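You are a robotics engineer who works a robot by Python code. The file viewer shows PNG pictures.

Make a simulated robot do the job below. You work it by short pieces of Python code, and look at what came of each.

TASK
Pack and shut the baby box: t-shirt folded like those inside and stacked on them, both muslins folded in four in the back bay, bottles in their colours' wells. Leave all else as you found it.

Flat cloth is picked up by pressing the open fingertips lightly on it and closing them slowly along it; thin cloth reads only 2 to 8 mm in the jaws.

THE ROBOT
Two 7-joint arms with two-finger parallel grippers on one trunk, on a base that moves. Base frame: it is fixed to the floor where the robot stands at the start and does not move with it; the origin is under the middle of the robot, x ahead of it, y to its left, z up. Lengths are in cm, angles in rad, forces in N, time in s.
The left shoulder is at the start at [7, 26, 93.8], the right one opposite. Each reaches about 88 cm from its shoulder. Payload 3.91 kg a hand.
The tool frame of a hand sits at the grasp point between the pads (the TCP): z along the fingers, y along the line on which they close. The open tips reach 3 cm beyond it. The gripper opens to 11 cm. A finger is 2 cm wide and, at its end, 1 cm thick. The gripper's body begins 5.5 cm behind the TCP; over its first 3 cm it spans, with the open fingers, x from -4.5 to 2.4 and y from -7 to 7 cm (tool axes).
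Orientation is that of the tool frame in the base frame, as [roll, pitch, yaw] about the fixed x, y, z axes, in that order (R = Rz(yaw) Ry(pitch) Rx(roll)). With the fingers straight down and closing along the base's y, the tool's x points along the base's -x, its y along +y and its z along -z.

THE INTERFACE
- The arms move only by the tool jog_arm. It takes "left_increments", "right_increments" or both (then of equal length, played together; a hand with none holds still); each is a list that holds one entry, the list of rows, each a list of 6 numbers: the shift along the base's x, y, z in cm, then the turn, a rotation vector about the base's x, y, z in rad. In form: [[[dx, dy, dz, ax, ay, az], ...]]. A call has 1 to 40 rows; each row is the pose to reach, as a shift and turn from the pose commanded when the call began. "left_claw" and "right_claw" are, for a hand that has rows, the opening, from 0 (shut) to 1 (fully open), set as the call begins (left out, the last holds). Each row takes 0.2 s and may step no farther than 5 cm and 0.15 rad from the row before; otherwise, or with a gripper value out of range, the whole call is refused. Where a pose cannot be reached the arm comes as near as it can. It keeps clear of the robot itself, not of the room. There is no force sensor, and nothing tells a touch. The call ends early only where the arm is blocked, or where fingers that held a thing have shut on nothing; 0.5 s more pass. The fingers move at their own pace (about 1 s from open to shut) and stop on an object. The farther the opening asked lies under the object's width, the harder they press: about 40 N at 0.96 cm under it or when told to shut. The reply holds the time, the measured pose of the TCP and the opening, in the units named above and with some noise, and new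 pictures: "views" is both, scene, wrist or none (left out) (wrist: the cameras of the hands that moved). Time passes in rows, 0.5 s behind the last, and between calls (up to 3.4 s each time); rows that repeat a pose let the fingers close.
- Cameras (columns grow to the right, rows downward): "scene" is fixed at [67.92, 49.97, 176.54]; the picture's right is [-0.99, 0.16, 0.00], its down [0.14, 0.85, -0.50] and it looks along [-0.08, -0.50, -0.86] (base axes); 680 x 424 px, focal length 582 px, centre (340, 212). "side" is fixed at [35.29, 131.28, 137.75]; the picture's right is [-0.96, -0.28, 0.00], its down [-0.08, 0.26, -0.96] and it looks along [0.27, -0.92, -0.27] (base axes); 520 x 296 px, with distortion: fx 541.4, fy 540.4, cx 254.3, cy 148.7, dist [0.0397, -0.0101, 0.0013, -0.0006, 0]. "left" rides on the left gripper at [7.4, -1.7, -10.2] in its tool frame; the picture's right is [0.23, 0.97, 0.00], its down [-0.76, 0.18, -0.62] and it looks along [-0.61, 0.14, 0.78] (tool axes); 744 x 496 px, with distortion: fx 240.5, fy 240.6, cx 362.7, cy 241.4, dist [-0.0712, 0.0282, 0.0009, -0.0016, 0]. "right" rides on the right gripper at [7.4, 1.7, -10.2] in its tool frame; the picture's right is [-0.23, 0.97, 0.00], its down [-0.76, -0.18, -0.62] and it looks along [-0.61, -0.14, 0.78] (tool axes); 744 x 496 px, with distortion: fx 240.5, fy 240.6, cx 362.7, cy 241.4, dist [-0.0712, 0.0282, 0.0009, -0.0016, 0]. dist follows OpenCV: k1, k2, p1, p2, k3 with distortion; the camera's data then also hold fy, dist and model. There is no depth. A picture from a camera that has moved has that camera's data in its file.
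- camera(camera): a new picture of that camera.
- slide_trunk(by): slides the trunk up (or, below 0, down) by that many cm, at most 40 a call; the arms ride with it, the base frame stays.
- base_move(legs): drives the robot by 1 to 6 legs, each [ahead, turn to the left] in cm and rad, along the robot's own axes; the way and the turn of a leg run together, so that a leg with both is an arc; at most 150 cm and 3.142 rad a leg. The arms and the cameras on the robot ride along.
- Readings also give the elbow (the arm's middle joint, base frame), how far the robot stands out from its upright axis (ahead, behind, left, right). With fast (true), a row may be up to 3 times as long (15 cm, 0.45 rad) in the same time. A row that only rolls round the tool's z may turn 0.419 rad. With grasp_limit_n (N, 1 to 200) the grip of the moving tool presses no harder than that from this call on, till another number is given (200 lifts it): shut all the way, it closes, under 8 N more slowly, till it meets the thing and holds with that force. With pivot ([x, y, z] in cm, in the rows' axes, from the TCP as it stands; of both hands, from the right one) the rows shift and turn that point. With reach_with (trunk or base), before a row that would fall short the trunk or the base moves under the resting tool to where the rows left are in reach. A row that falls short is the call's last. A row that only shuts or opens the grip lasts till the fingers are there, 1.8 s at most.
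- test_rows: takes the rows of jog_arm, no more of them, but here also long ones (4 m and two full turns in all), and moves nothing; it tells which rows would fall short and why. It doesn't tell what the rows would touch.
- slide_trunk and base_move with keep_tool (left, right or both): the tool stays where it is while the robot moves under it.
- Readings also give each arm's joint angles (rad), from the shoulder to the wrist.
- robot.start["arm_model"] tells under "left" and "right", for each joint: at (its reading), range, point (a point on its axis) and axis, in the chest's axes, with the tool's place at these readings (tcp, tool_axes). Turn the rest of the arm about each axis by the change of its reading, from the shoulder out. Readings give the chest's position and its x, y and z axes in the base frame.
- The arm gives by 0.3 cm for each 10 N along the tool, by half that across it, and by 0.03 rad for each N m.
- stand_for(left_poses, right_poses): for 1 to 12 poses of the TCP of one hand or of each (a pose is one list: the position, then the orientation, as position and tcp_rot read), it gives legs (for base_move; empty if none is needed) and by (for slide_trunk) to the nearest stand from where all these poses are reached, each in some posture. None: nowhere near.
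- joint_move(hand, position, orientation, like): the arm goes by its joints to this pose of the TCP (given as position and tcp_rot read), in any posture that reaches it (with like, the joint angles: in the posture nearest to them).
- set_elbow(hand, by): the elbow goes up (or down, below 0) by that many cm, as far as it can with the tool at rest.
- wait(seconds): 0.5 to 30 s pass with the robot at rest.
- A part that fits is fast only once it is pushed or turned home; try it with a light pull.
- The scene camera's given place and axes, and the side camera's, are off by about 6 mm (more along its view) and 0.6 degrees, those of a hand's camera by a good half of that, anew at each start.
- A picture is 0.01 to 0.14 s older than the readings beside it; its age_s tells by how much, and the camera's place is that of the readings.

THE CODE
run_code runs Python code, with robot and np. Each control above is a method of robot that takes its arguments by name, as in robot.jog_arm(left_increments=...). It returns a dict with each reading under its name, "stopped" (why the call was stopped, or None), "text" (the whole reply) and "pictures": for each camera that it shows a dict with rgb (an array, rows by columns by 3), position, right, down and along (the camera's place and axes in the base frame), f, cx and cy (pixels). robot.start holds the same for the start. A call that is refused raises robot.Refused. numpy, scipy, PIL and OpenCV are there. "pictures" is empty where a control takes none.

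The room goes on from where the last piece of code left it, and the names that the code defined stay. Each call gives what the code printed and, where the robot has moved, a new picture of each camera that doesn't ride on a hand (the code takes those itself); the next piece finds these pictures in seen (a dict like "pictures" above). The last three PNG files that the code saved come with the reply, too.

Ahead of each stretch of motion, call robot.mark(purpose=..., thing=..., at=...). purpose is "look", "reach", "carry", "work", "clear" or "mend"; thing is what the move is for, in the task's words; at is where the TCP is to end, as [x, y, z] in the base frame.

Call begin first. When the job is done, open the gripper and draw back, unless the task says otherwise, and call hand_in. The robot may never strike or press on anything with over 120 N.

Request:
begin()

```text
The code runs in /workdir/runs/start0.
time_s: 0.0
left_position: [45.86, 43.97, 100.01]
left_tcp_rot: [-3.142, 0.002, -3.142]
left_finger_gap: 11.01
left_joint angles: [-0.346, 2.56, 0.459, 1.581, -1.433, 0.902, 2.066]
left_elbow: [20.6, 45.6, 123.3]
right_position: [38.29, -5.29, 116.2]
right_tcp_rot: [3.138, 0.0, 3.142]
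right_finger_gap: 11.01
right_joint angles: [2.752, 0.056, -2.368, 1.239, 1.328, 1.885, -1.103]
right_elbow: [23.4, -26.0, 128.1]
trunk travel left (down, up): [-44.8, 49.2]
robot x, y, heading: [-0.01, -0.01, 0.001]
stands out: [51.0, 28.0, 54.0, 34.0]
chest position: [0.02, 0.01, 93.83]
chest axes: [[1.0, 0.0, -0.0001], [0.0, 1.0, -0.0002], [0.0001, 0.0002, 1.0]]
at 0 s; pictures: scene, side
```

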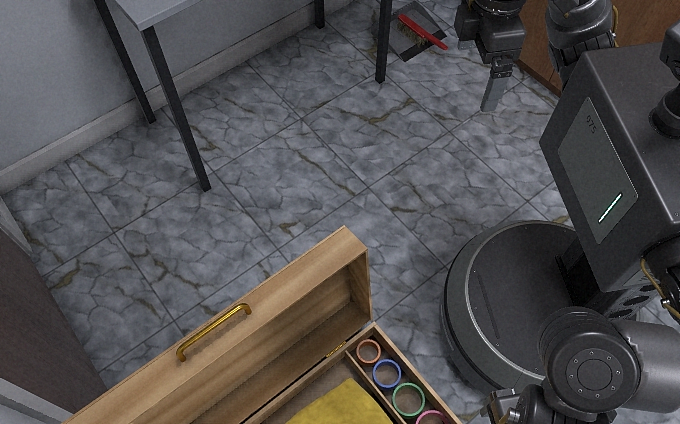

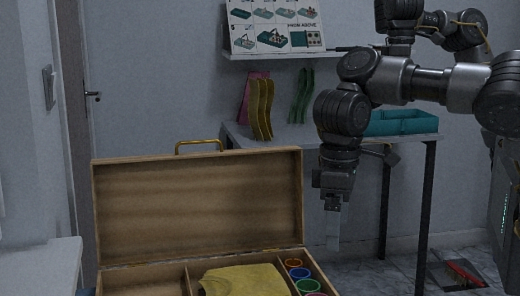

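```python
from PIL import Image
import json
print({k:v for k,v in robot.start.items() if k not in ('pictures',)})
def save(p,name,scale=1):
    im=Image.fromarray(np.asarray(p['rgb']).astype(np.uint8))
    if scale!=1: im=im.resize((int(im.width*scale),int(im.height*scale)),Image.LANCZOS)
    im.save(name)
P={}
for c in ['left','right']:
    r=robot.camera(camera=c)
    P[c]=r['pictures'][c]
    save(P[c],c+'0.png',2)
    print({k:v for k,v in P[c].items() if k!='rgb'})
```

```text
{'stopped': None, 'text': 'time_s: 0.0\nleft_position: [45.86, 43.97, 100.01]\nleft_tcp_rot: [-3.142, 0.002, -3.142]\nleft_finger_gap: 11.01\nleft_joint angles: [-0.346, 2.56, 0.459, 1.581, -1.433, 0.902, 2.066]\nleft_elbow: [20.6, 45.6, 123.3]\nright_position: [38.29, -5.29, 116.2]\nright_tcp_rot: [3.138, 0.0, 3.142]\nright_finger_gap: 11.01\nright_joint angles: [2.752, 0.056, -2.368, 1.239, 1.328, 1.885, -1.103]\nright_elbow: [23.4, -26.0, 128.1]\ntrunk travel left (down, up): [-44.8, 49.2]\nrobot x, y, heading: [-0.01, -0.01, 0.001]\nstands out: [51.0, 28.0, 54.0, 34.0]\nchest position: [0.02, 0.01, 93.83]\nchest axes: [[1.0, 0.0, -0.0001], [0.0, 1.0, -0.0002], [0.0001, 0.0002, 1.0]]', 'time_s': 0.0, 'left_position': [45.86, 43.97, 100.01], 'left_tcp_rot': [-3.142, 0.002, -3.142], 'left_finger_gap': 11.01, 'left_joint angles': [-0.346, 2.56, 0.459, 1.581, -1.433, 0.902, 2.066], 'left_elbow': [20.6, 45.6, 123.3], 'right_position': [38.29, -5.29, 116.2], 'right_tcp_rot': [3.138, 0.0, 3.142], 'right_finger_gap': 11.01, 'right_joint angles': [2.752, 0.056, -2.368, 1.239, 1.328, 1.885, -1.103], 'right_elbow': [23.4, -26.0, 128.1], 'trunk travel left (down, up)': [-44.8, 49.2], 'robot x, y, heading': [-0.01, -0.01, 0.001], 'stands out': [51.0, 28.0, 54.0, 34.0], 'chest position': [0.02, 0.01, 93.83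], 'chest axes': [[1.0, 0.0, -0.0001], [0.0, 1.0, -0.0002], [0.0001, 0.0002, 1.0]], 'arm_model': {'left': {'at': [-0.34627, 2.56022, 0.45902, 1.58197, -1.43326, 0.90251, 2.06664], 'range': [[-1.15192, 2.96706], [-0.40143, 2.56563], [-2.56563, 2.56563], [0.03491, 2.51327], [-1.46608, 1.46608], [-2.00713, 2.00713], [-3.00197, 3.00197]], 'point': [[6.99, 18.76, 0.01], [6.99, 26.0, 0.01], [10.2, 32.23, 8.94], [20.58, 45.63, 29.53], [42.91, 38.59, 30.02], [45.81, 43.94, 25.22], [45.81, 43.94, 19.72]], 'axis': [[0.0, -1.0, -0.0002], [0.9407, 0.0001, -0.3392], [-0.2835, -0.5491, -0.7862], [0.2499, 0.7492, -0.6134], [-0.2937, -0.5449, -0.7853], [-0.8797, 0.4756, -0.001], [-0.0012, -0.0001, 1.0]], 'slides': [False, False, False, False, False, False, False], 'tcp': [45.83, 43.94, 6.22], 'tool_axes': [[-1.0, -0.0001, -0.0012], [-0.0001, 1.0, 0.0001], [0.0012, 0.0001, -1.0]]}, 'right': {'at': [2.75221, 0.05585, -2.36824, 1.24006, 1.3275, 1.8853, -1.10287], 'range': [[-1.15192, 2.96706], [-0.40143, 2.56563], [-2.56563, 2.56563], [0.03491, 2.51327], [-1.46608, 1.46608], [-2.00713, 2.00713], [-3.00197, 3.00197]], 'point': [[6.99, -18.79, 0.01], [6.99, -26.03, 0.0], [11.29, -26.66, 10.49], [23.42, -25.98, 34.23], [41.56, -11.96, 38.97], [38.24, -5.39, 41.39], [38.24, -5.37, 35.89]], 'axis': [[0.0, -1.0, -0.0002], [0.9252, 0.0001, -0.3795], [0.3789, -0.0559, 0.9237], [-0.6312, 0.7144, 0.3021], [0.1385, -0.2795, 0.9501], [-0.8927, -0.4506, -0.0024], [0.0009, 0.0035, -1.0]], 'slides': [False, False, False, False, False, False, False], 'tcp': [38.26, -5.32, 22.39], 'tool_axes': [[-1.0, 0.0004, -0.0009], [0.0004, 1.0, 0.0035], [0.0009, 0.0035, -1.0]]}}}
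{'position': array([ 38.38,  42.26, 110.12]), 'right': array([-0.2273,  0.9738, -0.0014]), 'down': array([0.7609, 0.1785, 0.6239]), 'along': array([ 0.6078,  0.1408, -0.7815]), 'f': 240.5, 'cx': 362.7, 'cy': 241.4, 'fy': 240.6, 'dist': array([-0.0712,  0.0282,  0.0009, -0.0016,  0.    ]), 'model': 'radial', 'age_s': 0.045}
{'position': array([ 30.86,  -3.67, 126.35]), 'right': array([0.2273, 0.9738, 0.0023]), 'down': array([ 0.7609, -0.1791,  0.6236]), 'along': array([ 0.6076, -0.14  , -0.7817]), 'f': 240.5, 'cx': 362.7, 'cy': 241.4, 'fy': 240.6, 'dist': array([-0.0712,  0.0282,  0.0009, -0.0016,  0.    ]), 'model': 'radial', 'age_s': 0.028}
at 0 s; pictures: left0.png, right0.png
```

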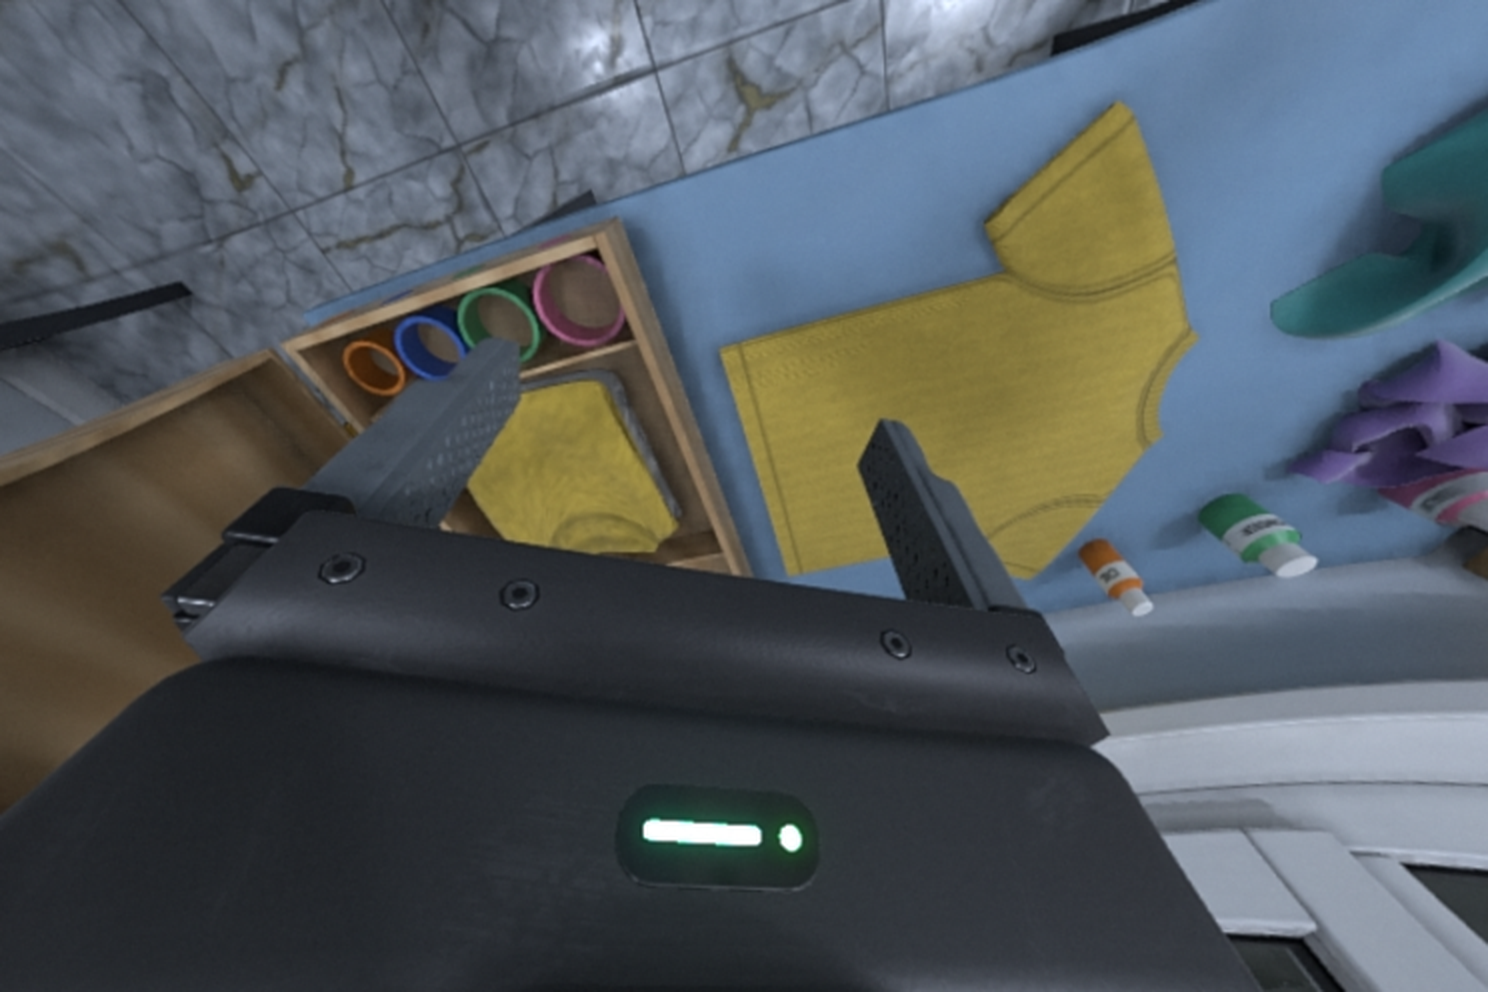

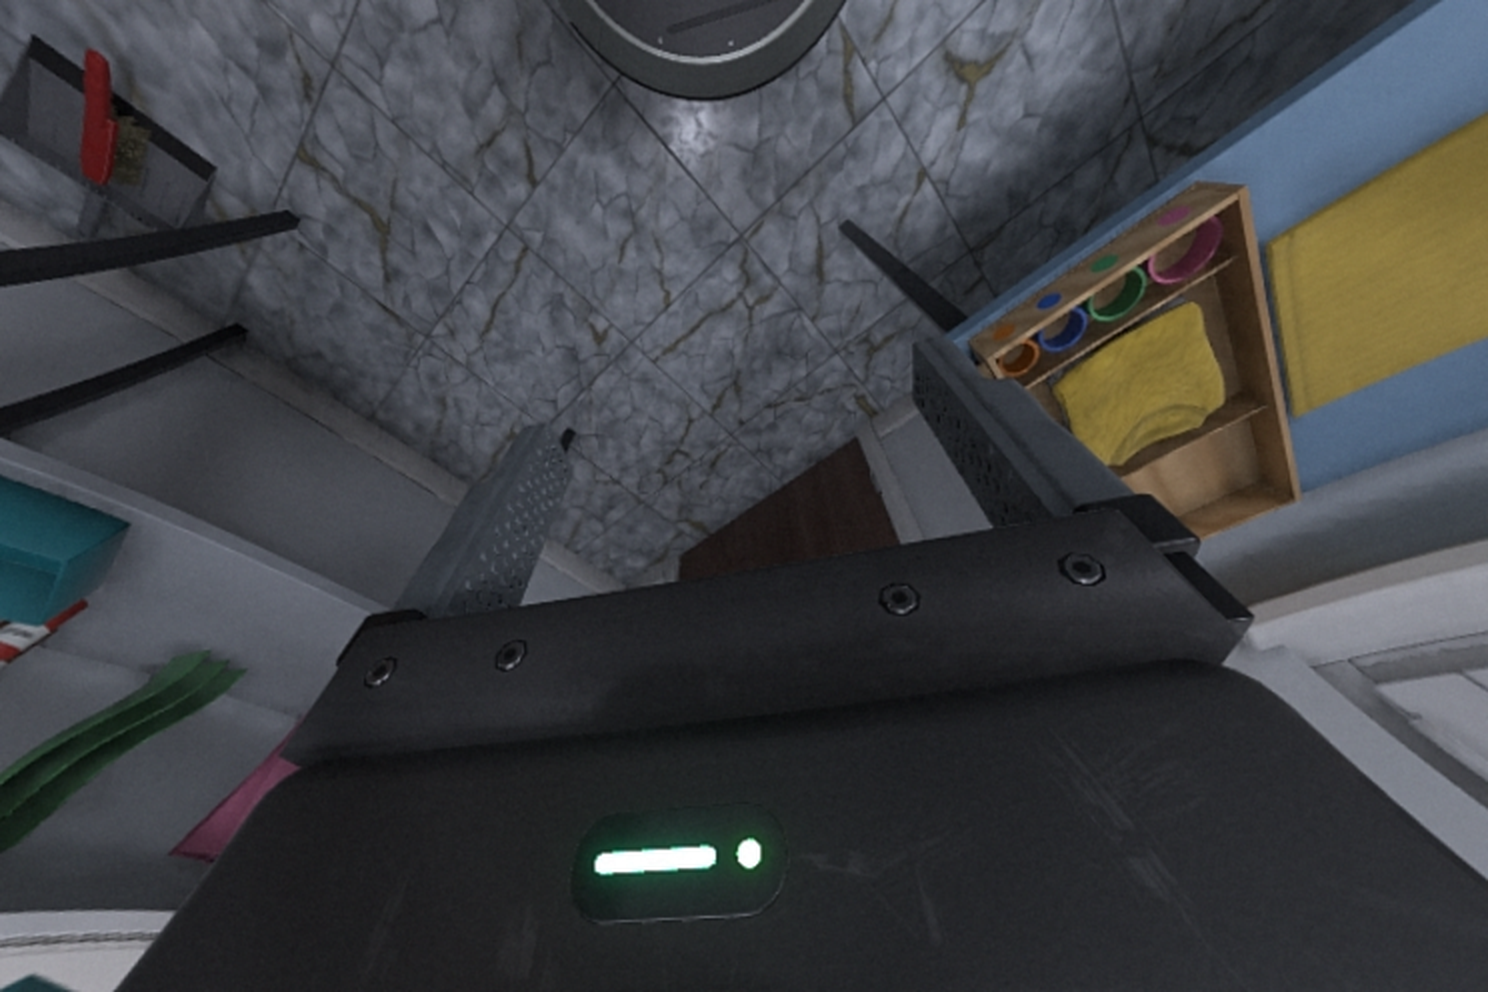

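```python
import cv2
from scipy.spatial.transform import Rotation as Rot
def Kd(p):
    K=np.array([[p['f'],0,p['cx']],[0,p.get('fy',p['f']),p['cy']],[0,0,1.]])
    d=np.array(p.get('dist',np.zeros(5)),float)
    return K,d
def Rc(p): return np.array([p['right'],p['down'],p['along']],float)
def ray(p,u,v):
    K,d=Kd(p)
    x=cv2.undistortPointsIter(np.array([[[u,v]]],float),K,d,None,None,(cv2.TERM_CRITERIA_COUNT|cv2.TERM_CRITERIA_EPS,100,1e-9))[0,0]
    w=Rc(p).T@np.array([x[0],x[1],1.]); return np.array(p['position'],float),w/np.linalg.norm(w)
def onz(p,u,v,z):
    o,w=ray(p,u,v); return o+w*(z-o[2])/w[2]
def proj(p,X):
    K,d=Kd(p); X=np.atleast_2d(np.array(X,float))
    c=(X-np.array(p['position']))@Rc(p).T
    x=c[:,0]/c[:,2]; y=c[:,1]/c[:,2]; r2=x*x+y*y
    k=1+d[0]*r2+d[1]*r2**2+d[4]*r2**3
    xd=x*k+2*d[2]*x*y+d[3]*(r2+2*x*x); yd=y*k+d[2]*(r2+2*y*y)+2*d[3]*x*y
    uv=np.stack([K[0,0]*xd+K[0,2],K[1,1]*yd+K[1,2]],1)
    uv[c[:,2]<=0]=-1e4
    return uv
def tri(*obs):
    A=np.zeros((3,3));b=np.zeros(3);rs=[]
    for p,u,v in obs:
        o,w=ray(p,u,v);M=np.eye(3)-np.outer(w,w);A+=M;b+=M@o;rs.append((o,M))
    X=np.linalg.solve(A,b)
    return X.round(2),[round(float(np.linalg.norm(M@(X-o))),2) for o,M in rs]
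S0=robot.start['pictures']
print(S0.keys())
L,R_=P['left'],P['right']
for k in S0: 
    print({kk:v for kk,v in S0[k].items() if kk!='rgb'})
    save(S0[k],k+'0.png',2.5 if k=='side' else 2)
print('box corner front-left top',tri((L,617/2,218/2),(R_,1247/2,186/2)))
print('box corner front-right top',tri((L,280/2,343/2),(R_,972/2,343/2),(S0['scene'],374,322),(S0['side'],305,248)))
print('shirt hem near',tri((L,720/2,349/2),(R_,1268/2,242/2)))
print('shirt hem far',tri((L,787/2,575/2),(R_,1293/2,417/2)))
print('orange well',tri((L,374/2,367/2),(R_,1018/2,357/2),(S0['scene'],368.5,350),(S0['side'],294,262)))
print('blue well',tri((L,432/2,347/2),(R_,1063/2,329/2),(S0['scene'],387,374),(S0['side'],299.5,273)))
print('green well',tri((L,499/2,325/2),(R_,1116/2,295/2),(S0['scene'],408,399),(S0['side'],308,285)))
print('pink well',tri((L,580/2,300/2),(R_,1185/2,250/2)))
```

```text
dict_keys(['scene', 'right', 'left', 'side'])
{'position': array([ 67.92,  49.97, 176.54]), 'right': array([-0.9865,  0.164 ,  0.    ]), 'down': array([ 0.1419,  0.8532, -0.502 ]), 'along': array([-0.0823, -0.4952, -0.8649]), 'f': 582.5, 'cx': 340.0, 'cy': 212.0, 'age_s': 0.089}
{'position': array([ 30.86,  -3.67, 126.35]), 'right': array([0.2273, 0.9738, 0.0023]), 'down': array([ 0.7609, -0.1791,  0.6236]), 'along': array([ 0.6076, -0.14  , -0.7817]), 'f': 240.5, 'cx': 362.7, 'cy': 241.4, 'fy': 240.6, 'dist': array([-0.0712,  0.0282,  0.0009, -0.0016,  0.    ]), 'model': 'radial', 'age_s': 0.028}
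{'position': array([ 38.38,  42.26, 110.12]), 'right': array([-0.2273,  0.9738, -0.0014]), 'down': array([0.7609, 0.1785, 0.6239]), 'along': array([ 0.6078,  0.1408, -0.7815]), 'f': 240.5, 'cx': 362.7, 'cy': 241.4, 'fy': 240.6, 'dist': array([-0.0712,  0.0282,  0.0009, -0.0016,  0.    ]), 'model': 'radial', 'age_s': 0.045}
{'position': array([ 35.29, 131.28, 137.75]), 'right': array([-0.9605, -0.2782,  0.    ]), 'down': array([-0.0757,  0.2615, -0.9622]), 'along': array([ 0.2677, -0.9242, -0.2723]), 'f': 541.4, 'cx': 254.3, 'cy': 148.7, 'fy': 540.4, 'dist': array([ 0.0397, -0.0101,  0.0013, -0.0006,  0.    ]), 'model': 'radial', 'age_s': 0.089}
box corner front-left top (array([44.67, 37.53, 81.33]), [0.41, 0.41])
box corner front-right top (array([55.99, 16.88, 80.43]), [0.65, 1.2, 0.81, 0.4])
shirt hem near (array([51.83, 44.97, 77.73]), [0.02, 0.02])
shirt hem far (array([73.94, 56.97, 77.96]), [0.23, 0.23])
orange well (array([57.84, 21.74, 79.5 ]), [0.37, 0.24, 0.52, 0.2])
blue well (array([55.6 , 26.06, 79.36]), [0.52, 0.23, 0.52, 0.13])
green well (array([53.  , 30.63, 79.38]), [0.45, 0.24, 0.56, 0.25])
pink well (array([49.71, 35.59, 80.1 ]), [0.05, 0.05])
at 0 s; pictures: right0.png, left0.png, side0.png
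```

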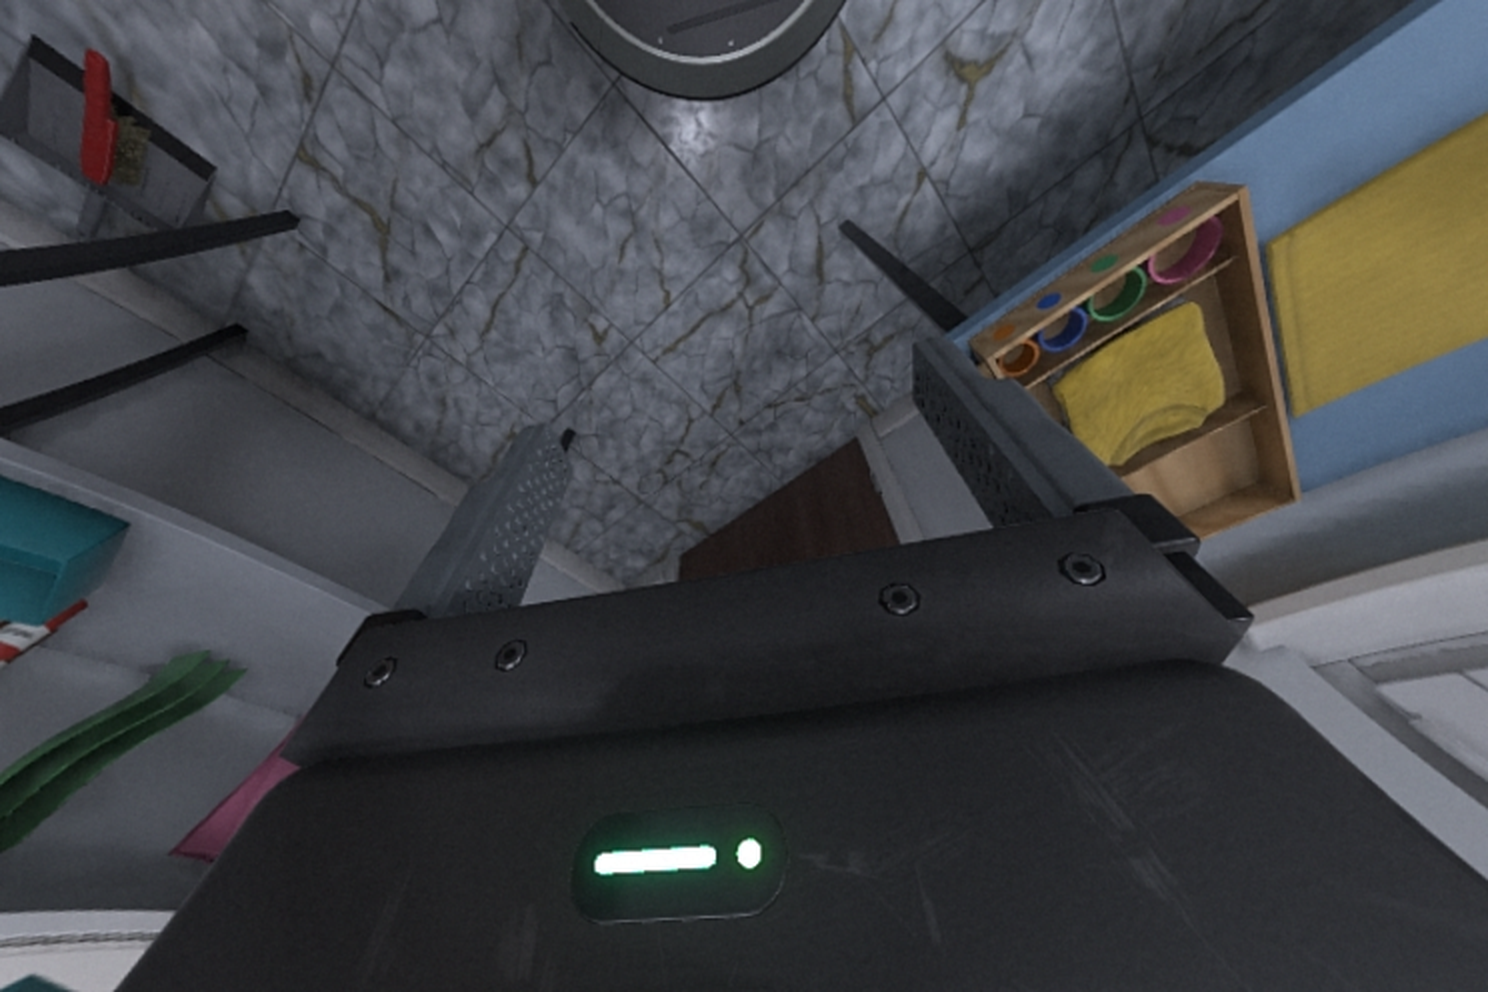

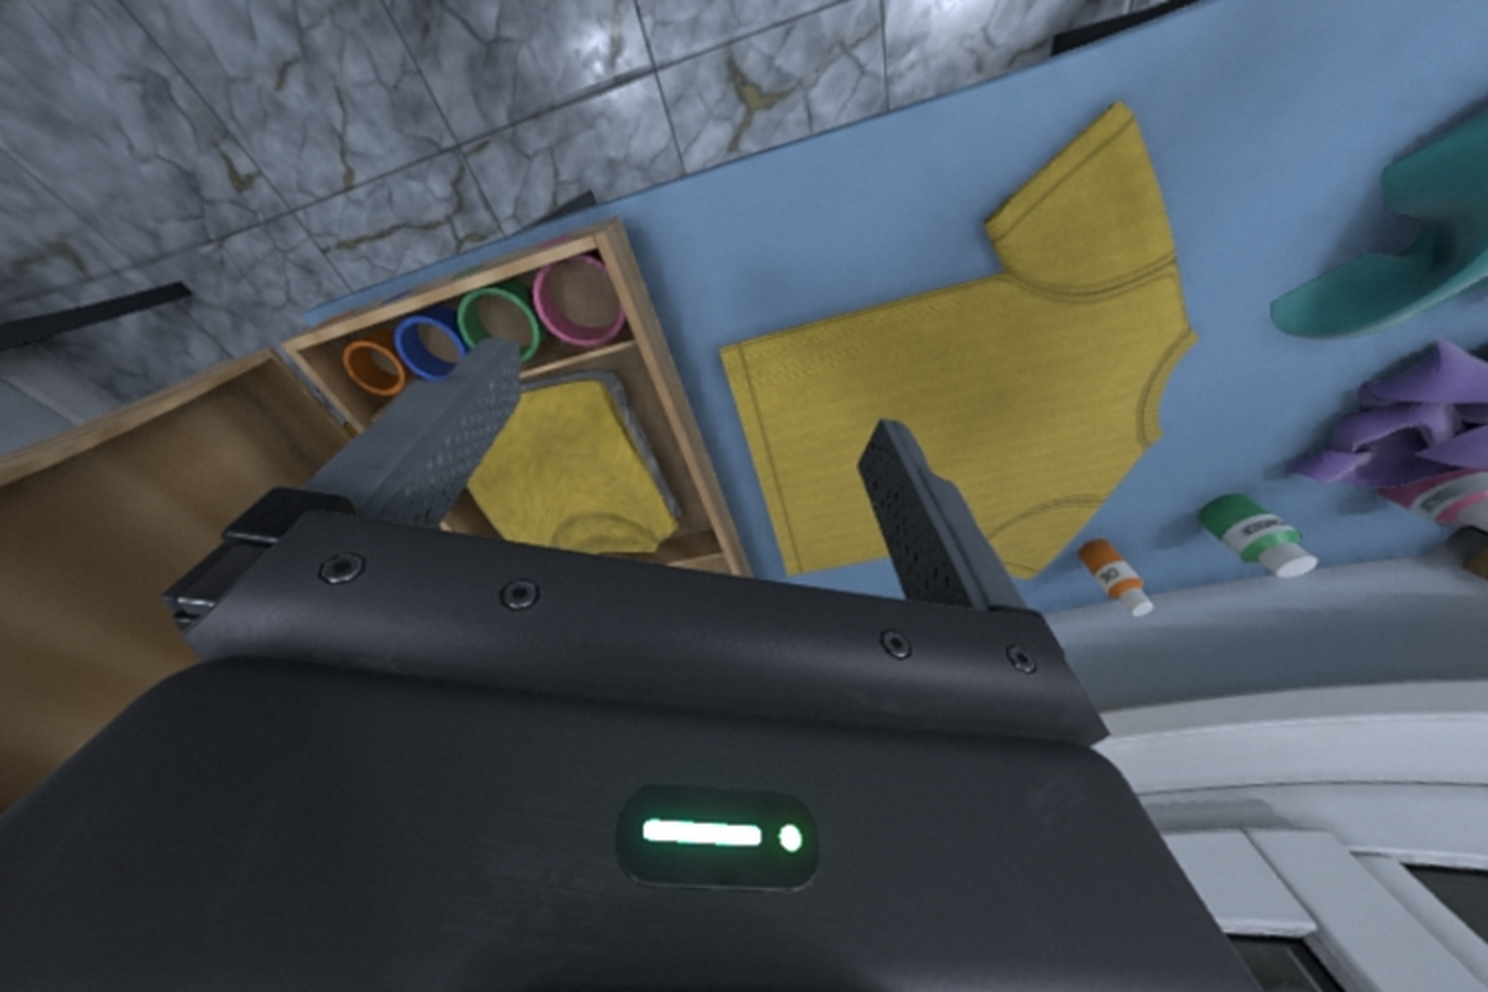

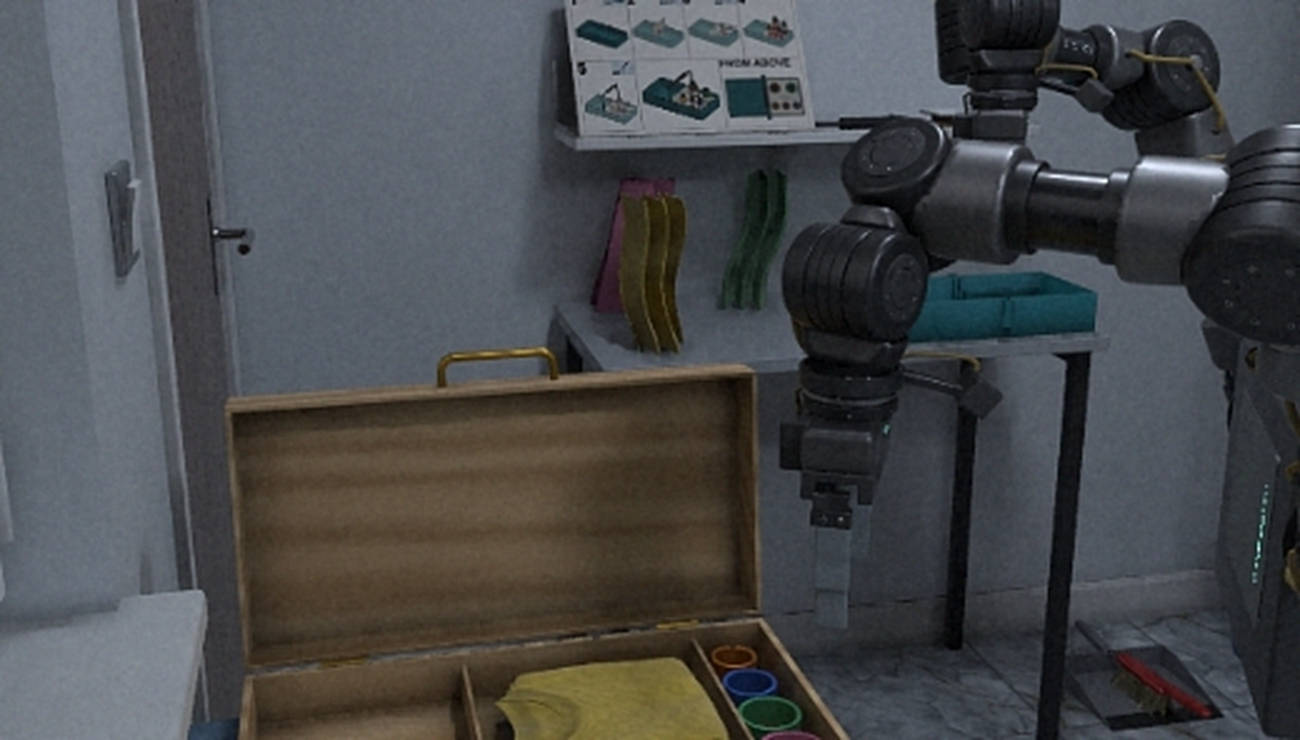

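```python
TH=0.50
def Rz(a): return np.array([[np.cos(a),-np.sin(a),0],[np.sin(a),np.cos(a),0],[0,0,1]])
def T2B(X): return np.array(X,float)@Rz(TH).T
def B2T(X): return np.array(X,float)@Rz(TH)
def ortho(p,z,xr,yr,s=8,grid=10,name=None,marks=None):
    # table frame: picture up = +X (away from robot), picture left = +Y
    H=int((xr[1]-xr[0])*s);W=int((yr[1]-yr[0])*s)
    X=xr[1]-(np.arange(H)+.5)/s;Y=yr[1]-(np.arange(W)+.5)/s
    XX,YY=np.meshgrid(X,Y,indexing='ij')
    pts=T2B(np.stack([XX.ravel(),YY.ravel(),np.full(XX.size,z)],1))
    uv=proj(p,pts).astype(np.float32)
    c=(pts-np.array(p['position']))@Rc(p).T
    bad=(c[:,2]<=0)|((c[:,0]**2+c[:,1]**2)>6.0*c[:,2]**2)
    uv[bad]=-100
    im=cv2.remap(np.asarray(p['rgb']).astype(np.uint8),uv[:,0].reshape(H,W),uv[:,1].reshape(H,W),cv2.INTER_CUBIC)
    im=np.ascontiguousarray(im)
    if grid:
        ov=im.copy()
        for x in np.arange(np.ceil(xr[0]/grid)*grid,xr[1],grid):
            r=int((xr[1]-x)*s);cv2.line(ov,(0,r),(W,r),(255,255,255),1)
        for y in np.arange(np.ceil(yr[0]/grid)*grid,yr[1],grid):
            r=int((yr[1]-y)*s);cv2.line(ov,(r,0),(r,H),(255,255,255),1)
        im=cv2.addWeighted(ov,.3,im,.7,0)
        for x in np.arange(np.ceil(xr[0]/grid)*grid,xr[1],grid):
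            cv2.putText(im,'%g'%x,(2,int((xr[1]-x)*s)-2),0,.45,(255,60,60),1)
        for y in np.arange(np.ceil(yr[0]/grid)*grid,yr[1],grid):
            cv2.putText(im,'%g'%y,(int((yr[1]-y)*s)+2,12),0,.45,(255,60,60),1)
    if marks:
        for m in marks: cv2.circle(im,(int((yr[1]-m[1])*s),int((xr[1]-m[0])*s)),3,(255,0,0),-1)
    if name: Image.fromarray(im).save(name)
    return im
ortho(L,76,(30,130),(-30,130),s=9,name='a.png')
ortho(R_,76,(30,130),(-40,80),s=9,name='b.png')
for n,X in [('boxFL',[44.67,37.53,81.3]),('boxFR',[56,16.9,80.4]),('hemn',[51.83,44.97,77.7]),('hemf',[73.94,56.97,78])]: print(n,B2T(X).round(1))
print(B2T(tri((R_,1297/2,497/2),(S0['side'],0,0))[0]))
print('lid corners',B2T(tri((S0['scene'],345,226),(S0['side'],752/2.5,368/2.5))[0]))
print('handle',B2T(tri((S0['scene'],246,305),(S0['side'],550/2.5,352/2.5))[0]),B2T(tri((S0['scene'],179,350),(S0['side'],443/2.5,358/2.5))[0]))
```

```text
boxFL [57.2 11.5 81.3]
boxFR [ 57.2 -12.   80.4]
hemn [67.  14.6 77.7]
hemf [92.2 14.5 78. ]
[ 99.56732054   7.90225789 113.8       ]
lid corners [ 57.28246841 -19.89861585 103.04      ]
handle [ 76.2403451  -17.27651525 106.57      ] [ 85.80610036 -17.45435307 106.54      ]
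at 0 s; pictures: a.png, b.png
```

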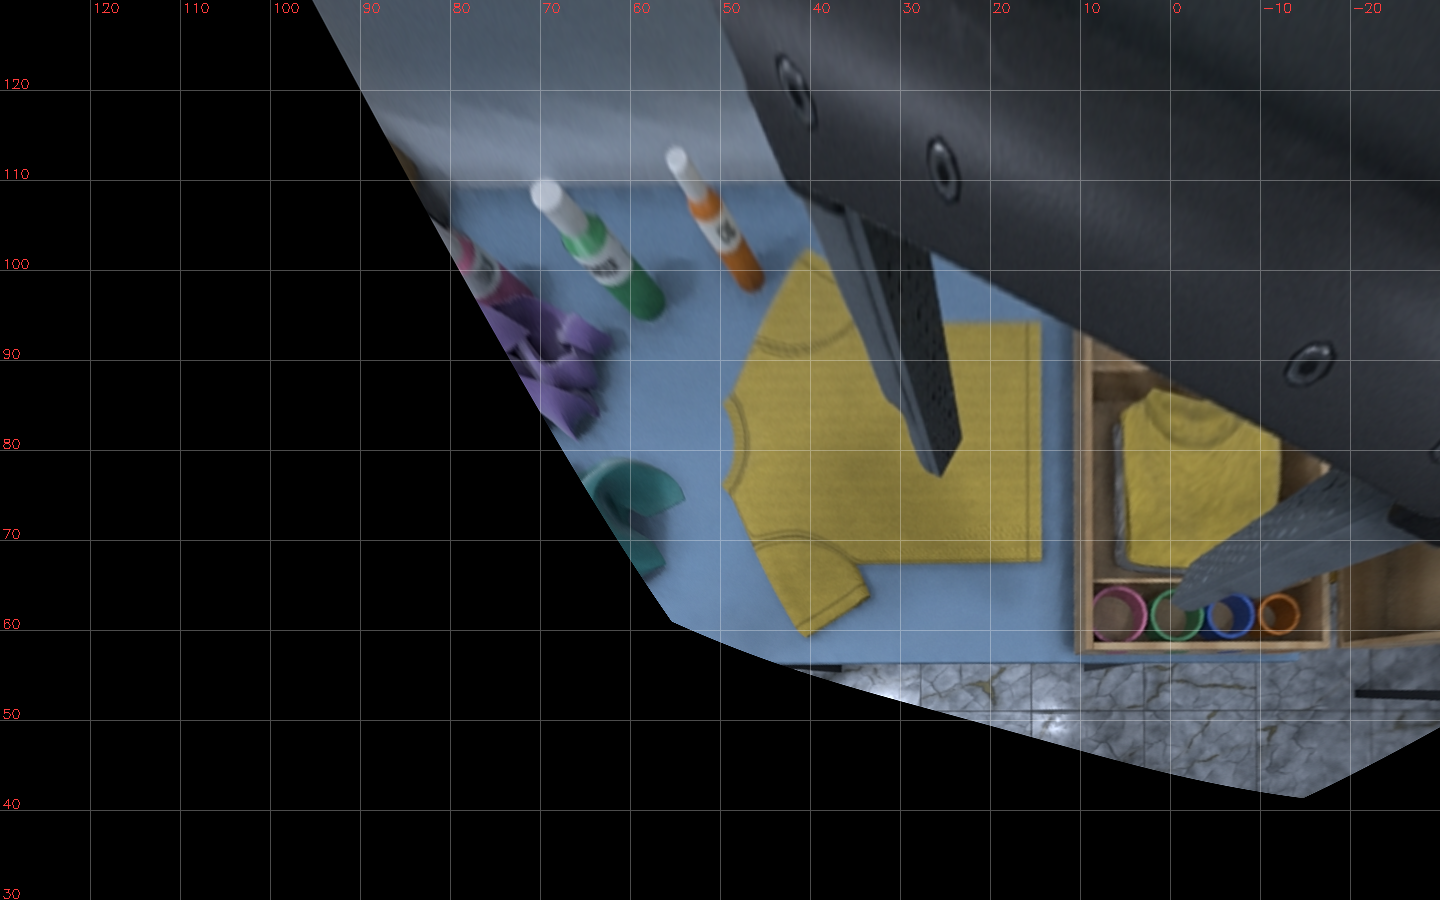

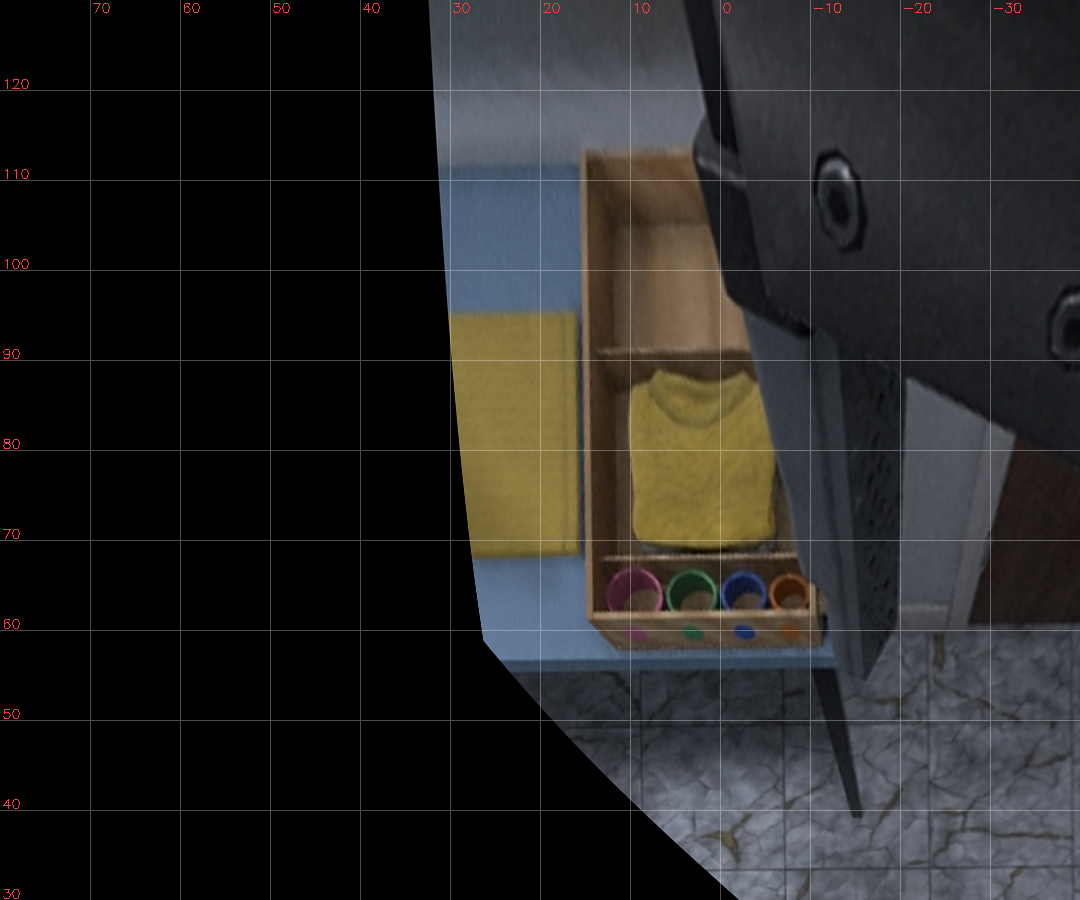

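```python
for n,p,u,v in [('legR',R_,845/2,226/2),('L a',L,590/2,197/2),('L b',L,1055/2,45/2),('L c',L,187/2,290/2),('R c',R_,293/2,220/2),('R d',R_,240/2,332/2),('R e',R_,568/2,435/2)]:
    print(n,B2T(onz(p,u,v,0)).round(1))
for z in (0,5,10,20):
    print(z,onz(R_,700/2,100/2,z).round(1),onz(S0['scene'],440,305,z).round(1))
print('chest',onz(S0['scene'],541,145,93).round(1),onz(S0['scene'],541,145,100).round(1),onz(S0['scene'],541,145,80).round(1))
print(tri((S0['scene'],599,221),(S0['side'],1255/2.5,583/2.5)),tri((S0['scene'],620,194),(S0['side'],1267/2.5,485/2.5)))
im=ortho(L,0,(-20,130),(-70,130),s=5,name='a.png')
import inspect
print([m for m in dir(robot) if not m.startswith('_')])
```

```text
legR [ 61.1 -11.1   0. ]
L a [ 60.  -11.5   0. ]
L b [59.8 76.7  0. ]
L c [  51.2 -108.4   -0. ]
R c [ -29.1 -108.3    0. ]
R d [ -29.1 -149.2    0. ]
R e [  53.5 -108.9    0. ]
0 [27.6 -8.   0. ] [ 25.1 -11.8   0. ]
5 [27.7 -7.8  5. ] [ 26.4 -10.1   5. ]
10 [27.8 -7.6 10. ] [27.6 -8.3 10. ]
20 [28.1 -7.3 20. ] [30.  -4.8 20. ]
chest [22.5 -5.6 93. ] [ 26.3  -0.9 100. ] [ 15.4 -14.2  80. ]
(array([13.54,  7.32, 85.83]), [0.4, 0.4]) (array([13.66,  7.42, 95.2 ]), [0.45, 0.45])
['Refused', 'start']
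at 0 s; pictures: a.png
```

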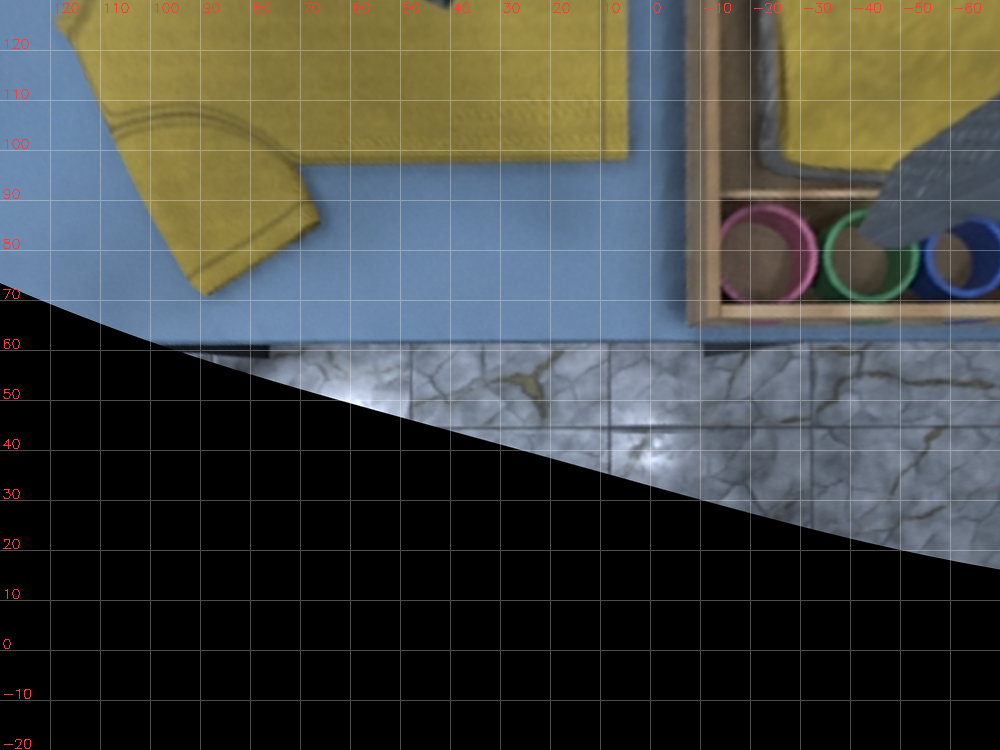

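```python
def brief(r):
    out=[]
    for h in ('left','right'):
        if h+'_position' in r:
            out.append('%s T%s rot%s gap %.2f'%(h,B2T(r[h+'_position']).round(1),np.round(r[h+'_tcp_rot'],2),r[h+'_finger_gap']))
    if 'robot x, y, heading' in r:
        b=r['robot x, y, heading']; out.append('base T%s hd %.3f chest z %.1f t %.1f'%(B2T([b[0],b[1],0])[:2].round(1),b[2]-TH,r['chest position'][2],r['time_s']))
    print('\n'.join(out),'| stopped:',r.get('stopped'))
def cam(c):
    return robot.camera(camera=c)['pictures'][c]
def simlegs(legs,x=0,y=0,h=-0.5):
    for a,t in legs:
        if abs(t)<1e-6: x+=a*np.cos(h);y+=a*np.sin(h)
        else:
            r=a/t; x+=r*(np.sin(h+t)-np.sin(h)); y+=r*(np.cos(h)-np.cos(h+t)); h+=t
    return np.array([x,y,h])
robot.mark(purpose='reach',thing='the table with the baby box and t-shirt',at=list(T2B([76,74,100])))
r=robot.base_move(legs=[[0,0.8]]); brief(r); ST=r
L1=cam('left');R1=cam('right')
save(L1,'a.png',2);save(R1,'b.png',2)
```

```text
left T[ 29.7  56.2 100. ] rot[-3.14  0.   -2.32] gap 11.01
right T[ 38.    7.  116.2] rot[ 3.14  0.   -2.32] gap 11.01
base T[0.1 0. ] hd 0.316 chest z 93.8 t 2.7 | stopped: None
at 3 s; pictures: scene, side, a.png, b.png
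```

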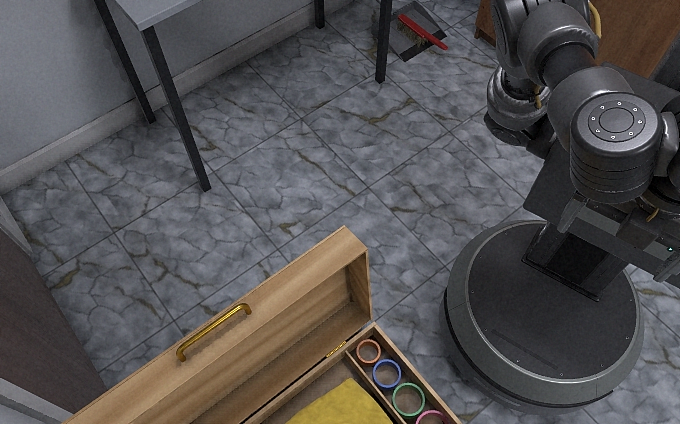

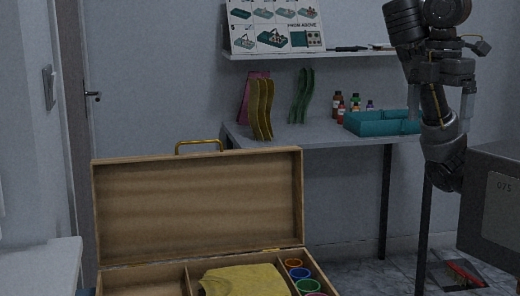

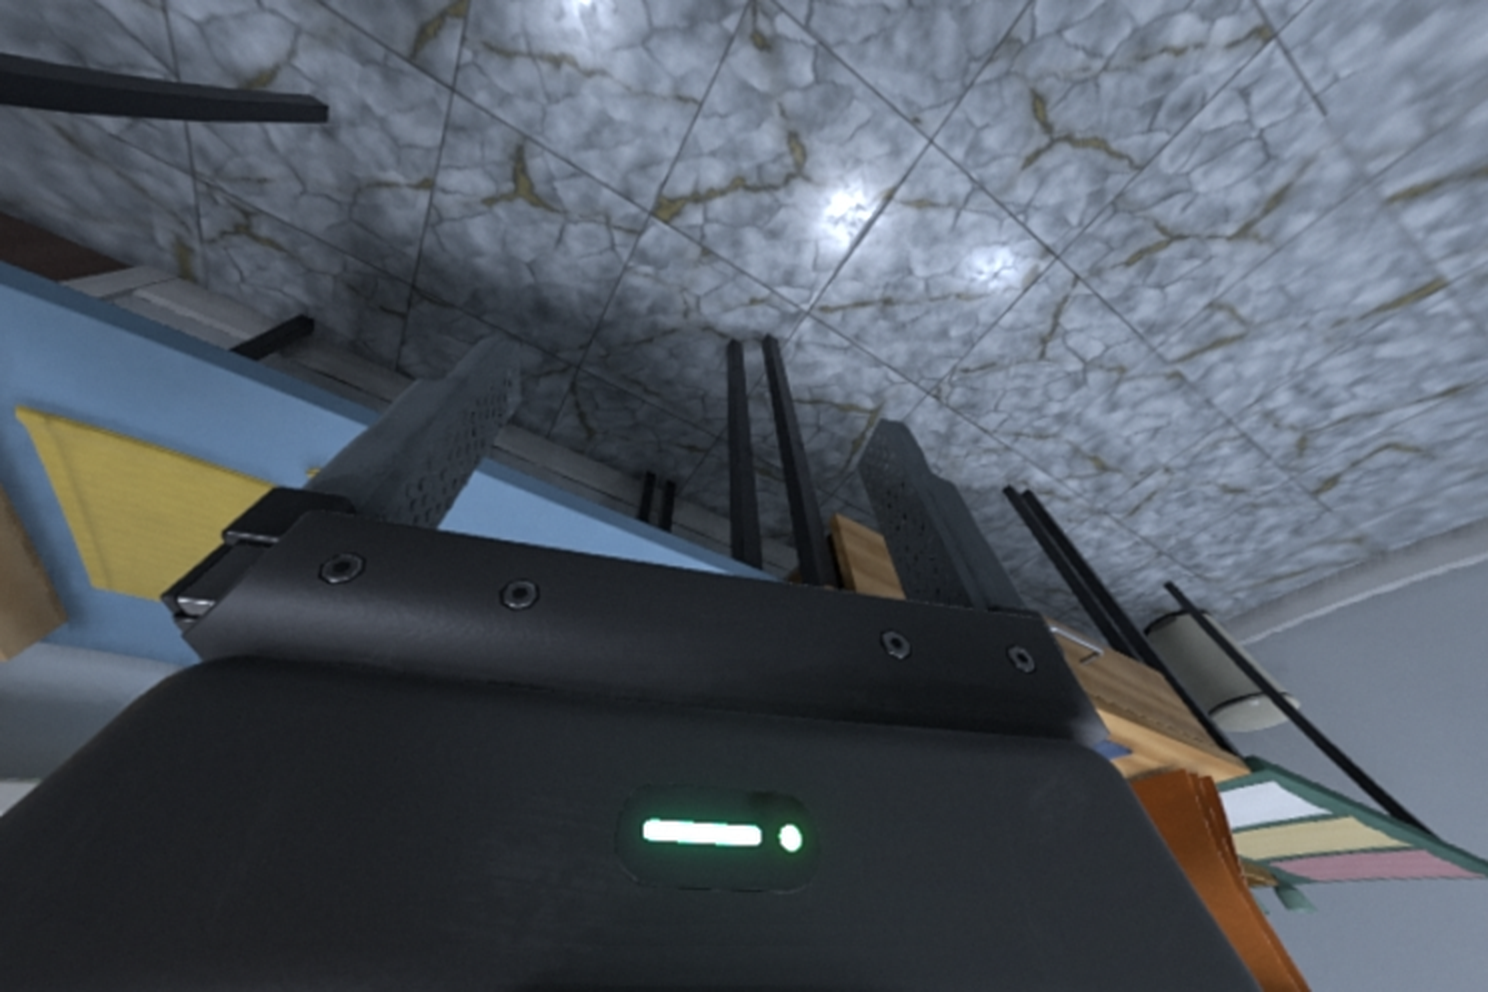

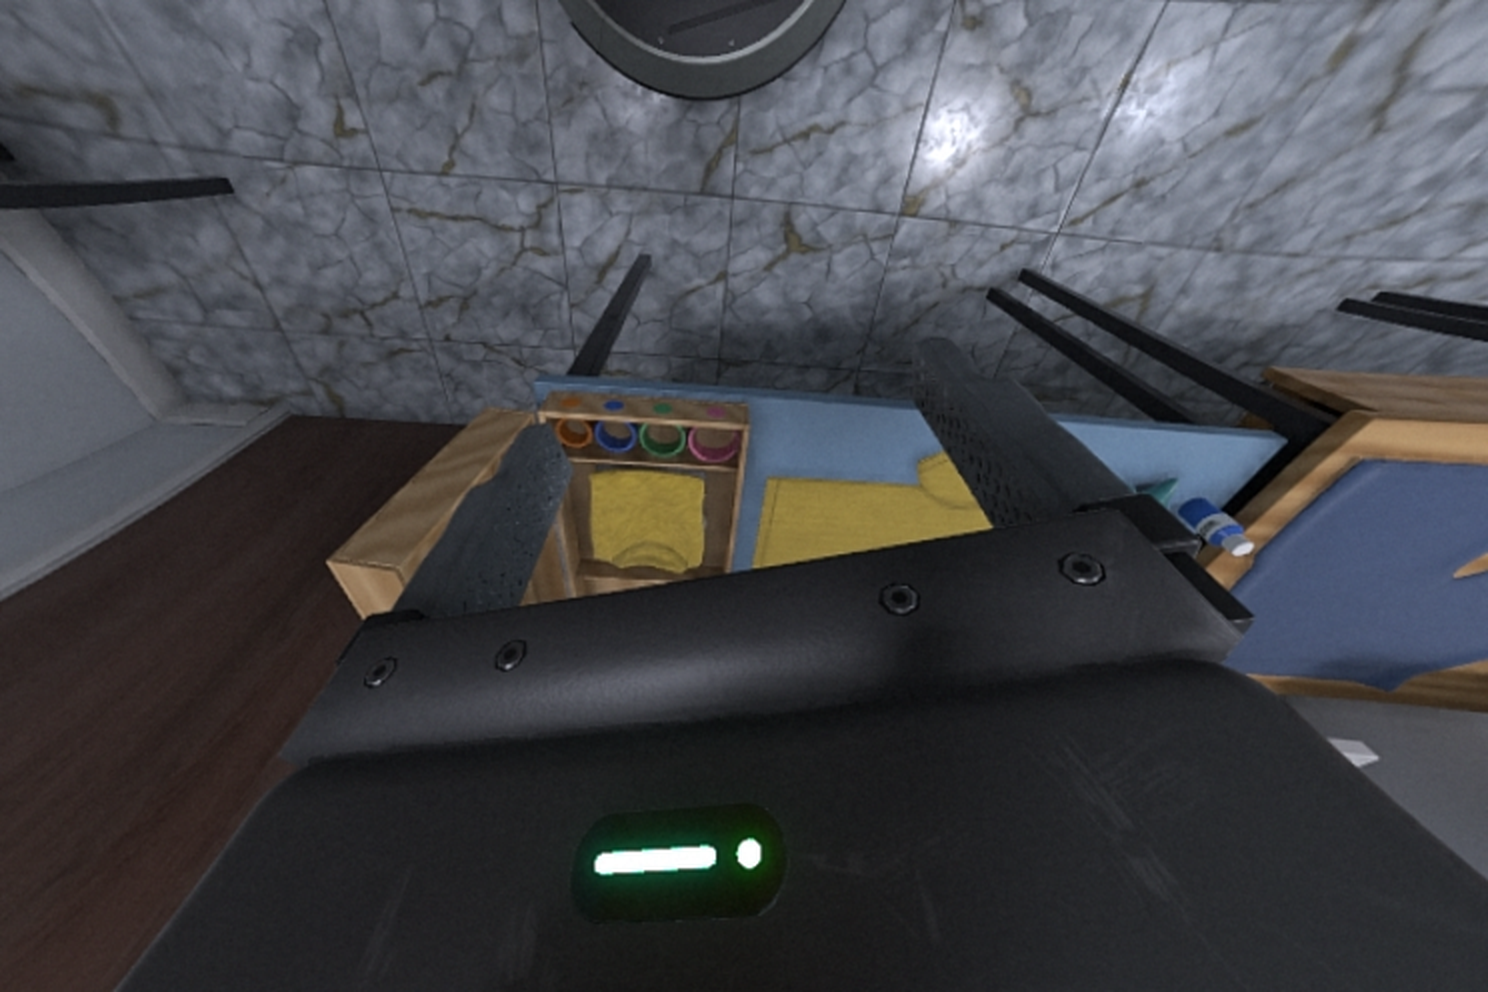

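```python
def tT(*o):
    X,e=tri(*o); return B2T(X).round(1),e
print('leg blue',tT((L1,735/2,343/2),(R1,992/2,294/2)))
print('leg 2',tT((L1,770/2,338/2),(R1,1025/2,274/2)))
print('leg 3',tT((L1,1008/2,490/2),(R1,1343/2,305/2)))
print('corner apron',tT((L1,838/2,517/2),(R1,1352/2,410/2)),tT((L1,838/2,517/2),(R1,1270/2,368/2)))
for z in (77,85,90,95,100): print(z,B2T(onz(L1,1248/2,770/2,z)).round(1),B2T(onz(L1,1180/2,772/2,z)).round(1),B2T(onz(L1,1260/2,760/2,z)).round(1))
ortho(R1,77,(20,130),(-40,150),s=7,name='a.png')
ortho(L1,77,(0,130),(-10,190),s=7,name='b.png')
# kinematic model
AM=robot.start['arm_model']
def fk(h,q):
    m=AM[h]; Rr=np.eye(3); t=np.zeros(3); pts=[];axs=[]
    for i in range(7):
        a=np.array(m['axis'][i]);a=a/np.linalg.norm(a);p=np.array(m['point'][i])
        pts.append(Rr@p+t);axs.append(Rr@a)
        Ri=Rot.from_rotvec(a*(q[i]-m['at'][i])).as_matrix()
        t=Rr@(p-Ri@p)+t; Rr=Rr@Ri
    return Rr@np.array(m['tcp'])+t, Rr@np.array(m['tool_axes']).T, np.array(pts), np.array(axs)
print(fk('left',AM['left']['at'])[:2])
for h in ('left','right'):
    p=np.array(AM[h]['point']); print(np.linalg.norm(np.diff(p,axis=0),axis=1).round(1))
```

```text
leg blue (array([59.5, 76.8,  4.4]), [0.58, 0.58])
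leg 2 (array([53.8, 82.7,  5.2]), [0.41, 0.41])
leg 3 (array([ 52.8, 162.9,   9. ]), [0.18, 0.18])
corner apron (array([46.9, 78.4, 78.4]), [3.63, 3.63]) (array([50.7, 85.8, 65.6]), [0.05, 0.05])
77 [ 52.4 181.9  77. ] [ 59.6 173.3  77. ] [ 49.2 178.6  77. ]
85 [ 45.4 150.6  85. ] [ 50.8 144.1  85. ] [ 42.9 148.1  85. ]
90 [ 40.9 131.   90. ] [ 45.3 125.8  90. ] [ 39. 129.  90.]
95 [ 36.5 111.5  95. ] [ 39.8 107.5  95. ] [ 35.  109.9  95. ]
100 [ 32.1  91.9 100. ] [ 34.3  89.3 100. ] [ 31.1  90.9 100. ]
(array([45.83, 43.94,  6.22]), array([[-1.0e+00, -1.0e-04,  1.2e-03],
       [-1.0e-04,  1.0e+00,  1.0e-04],
       [-1.2e-03,  1.0e-04, -1.0e+00]]))
[ 7.2 11.4 26.7 23.4  7.8  5.5]
[ 7.2 11.4 26.7 23.4  7.7  5.5]
at 3 s; pictures: a.png, b.png
```

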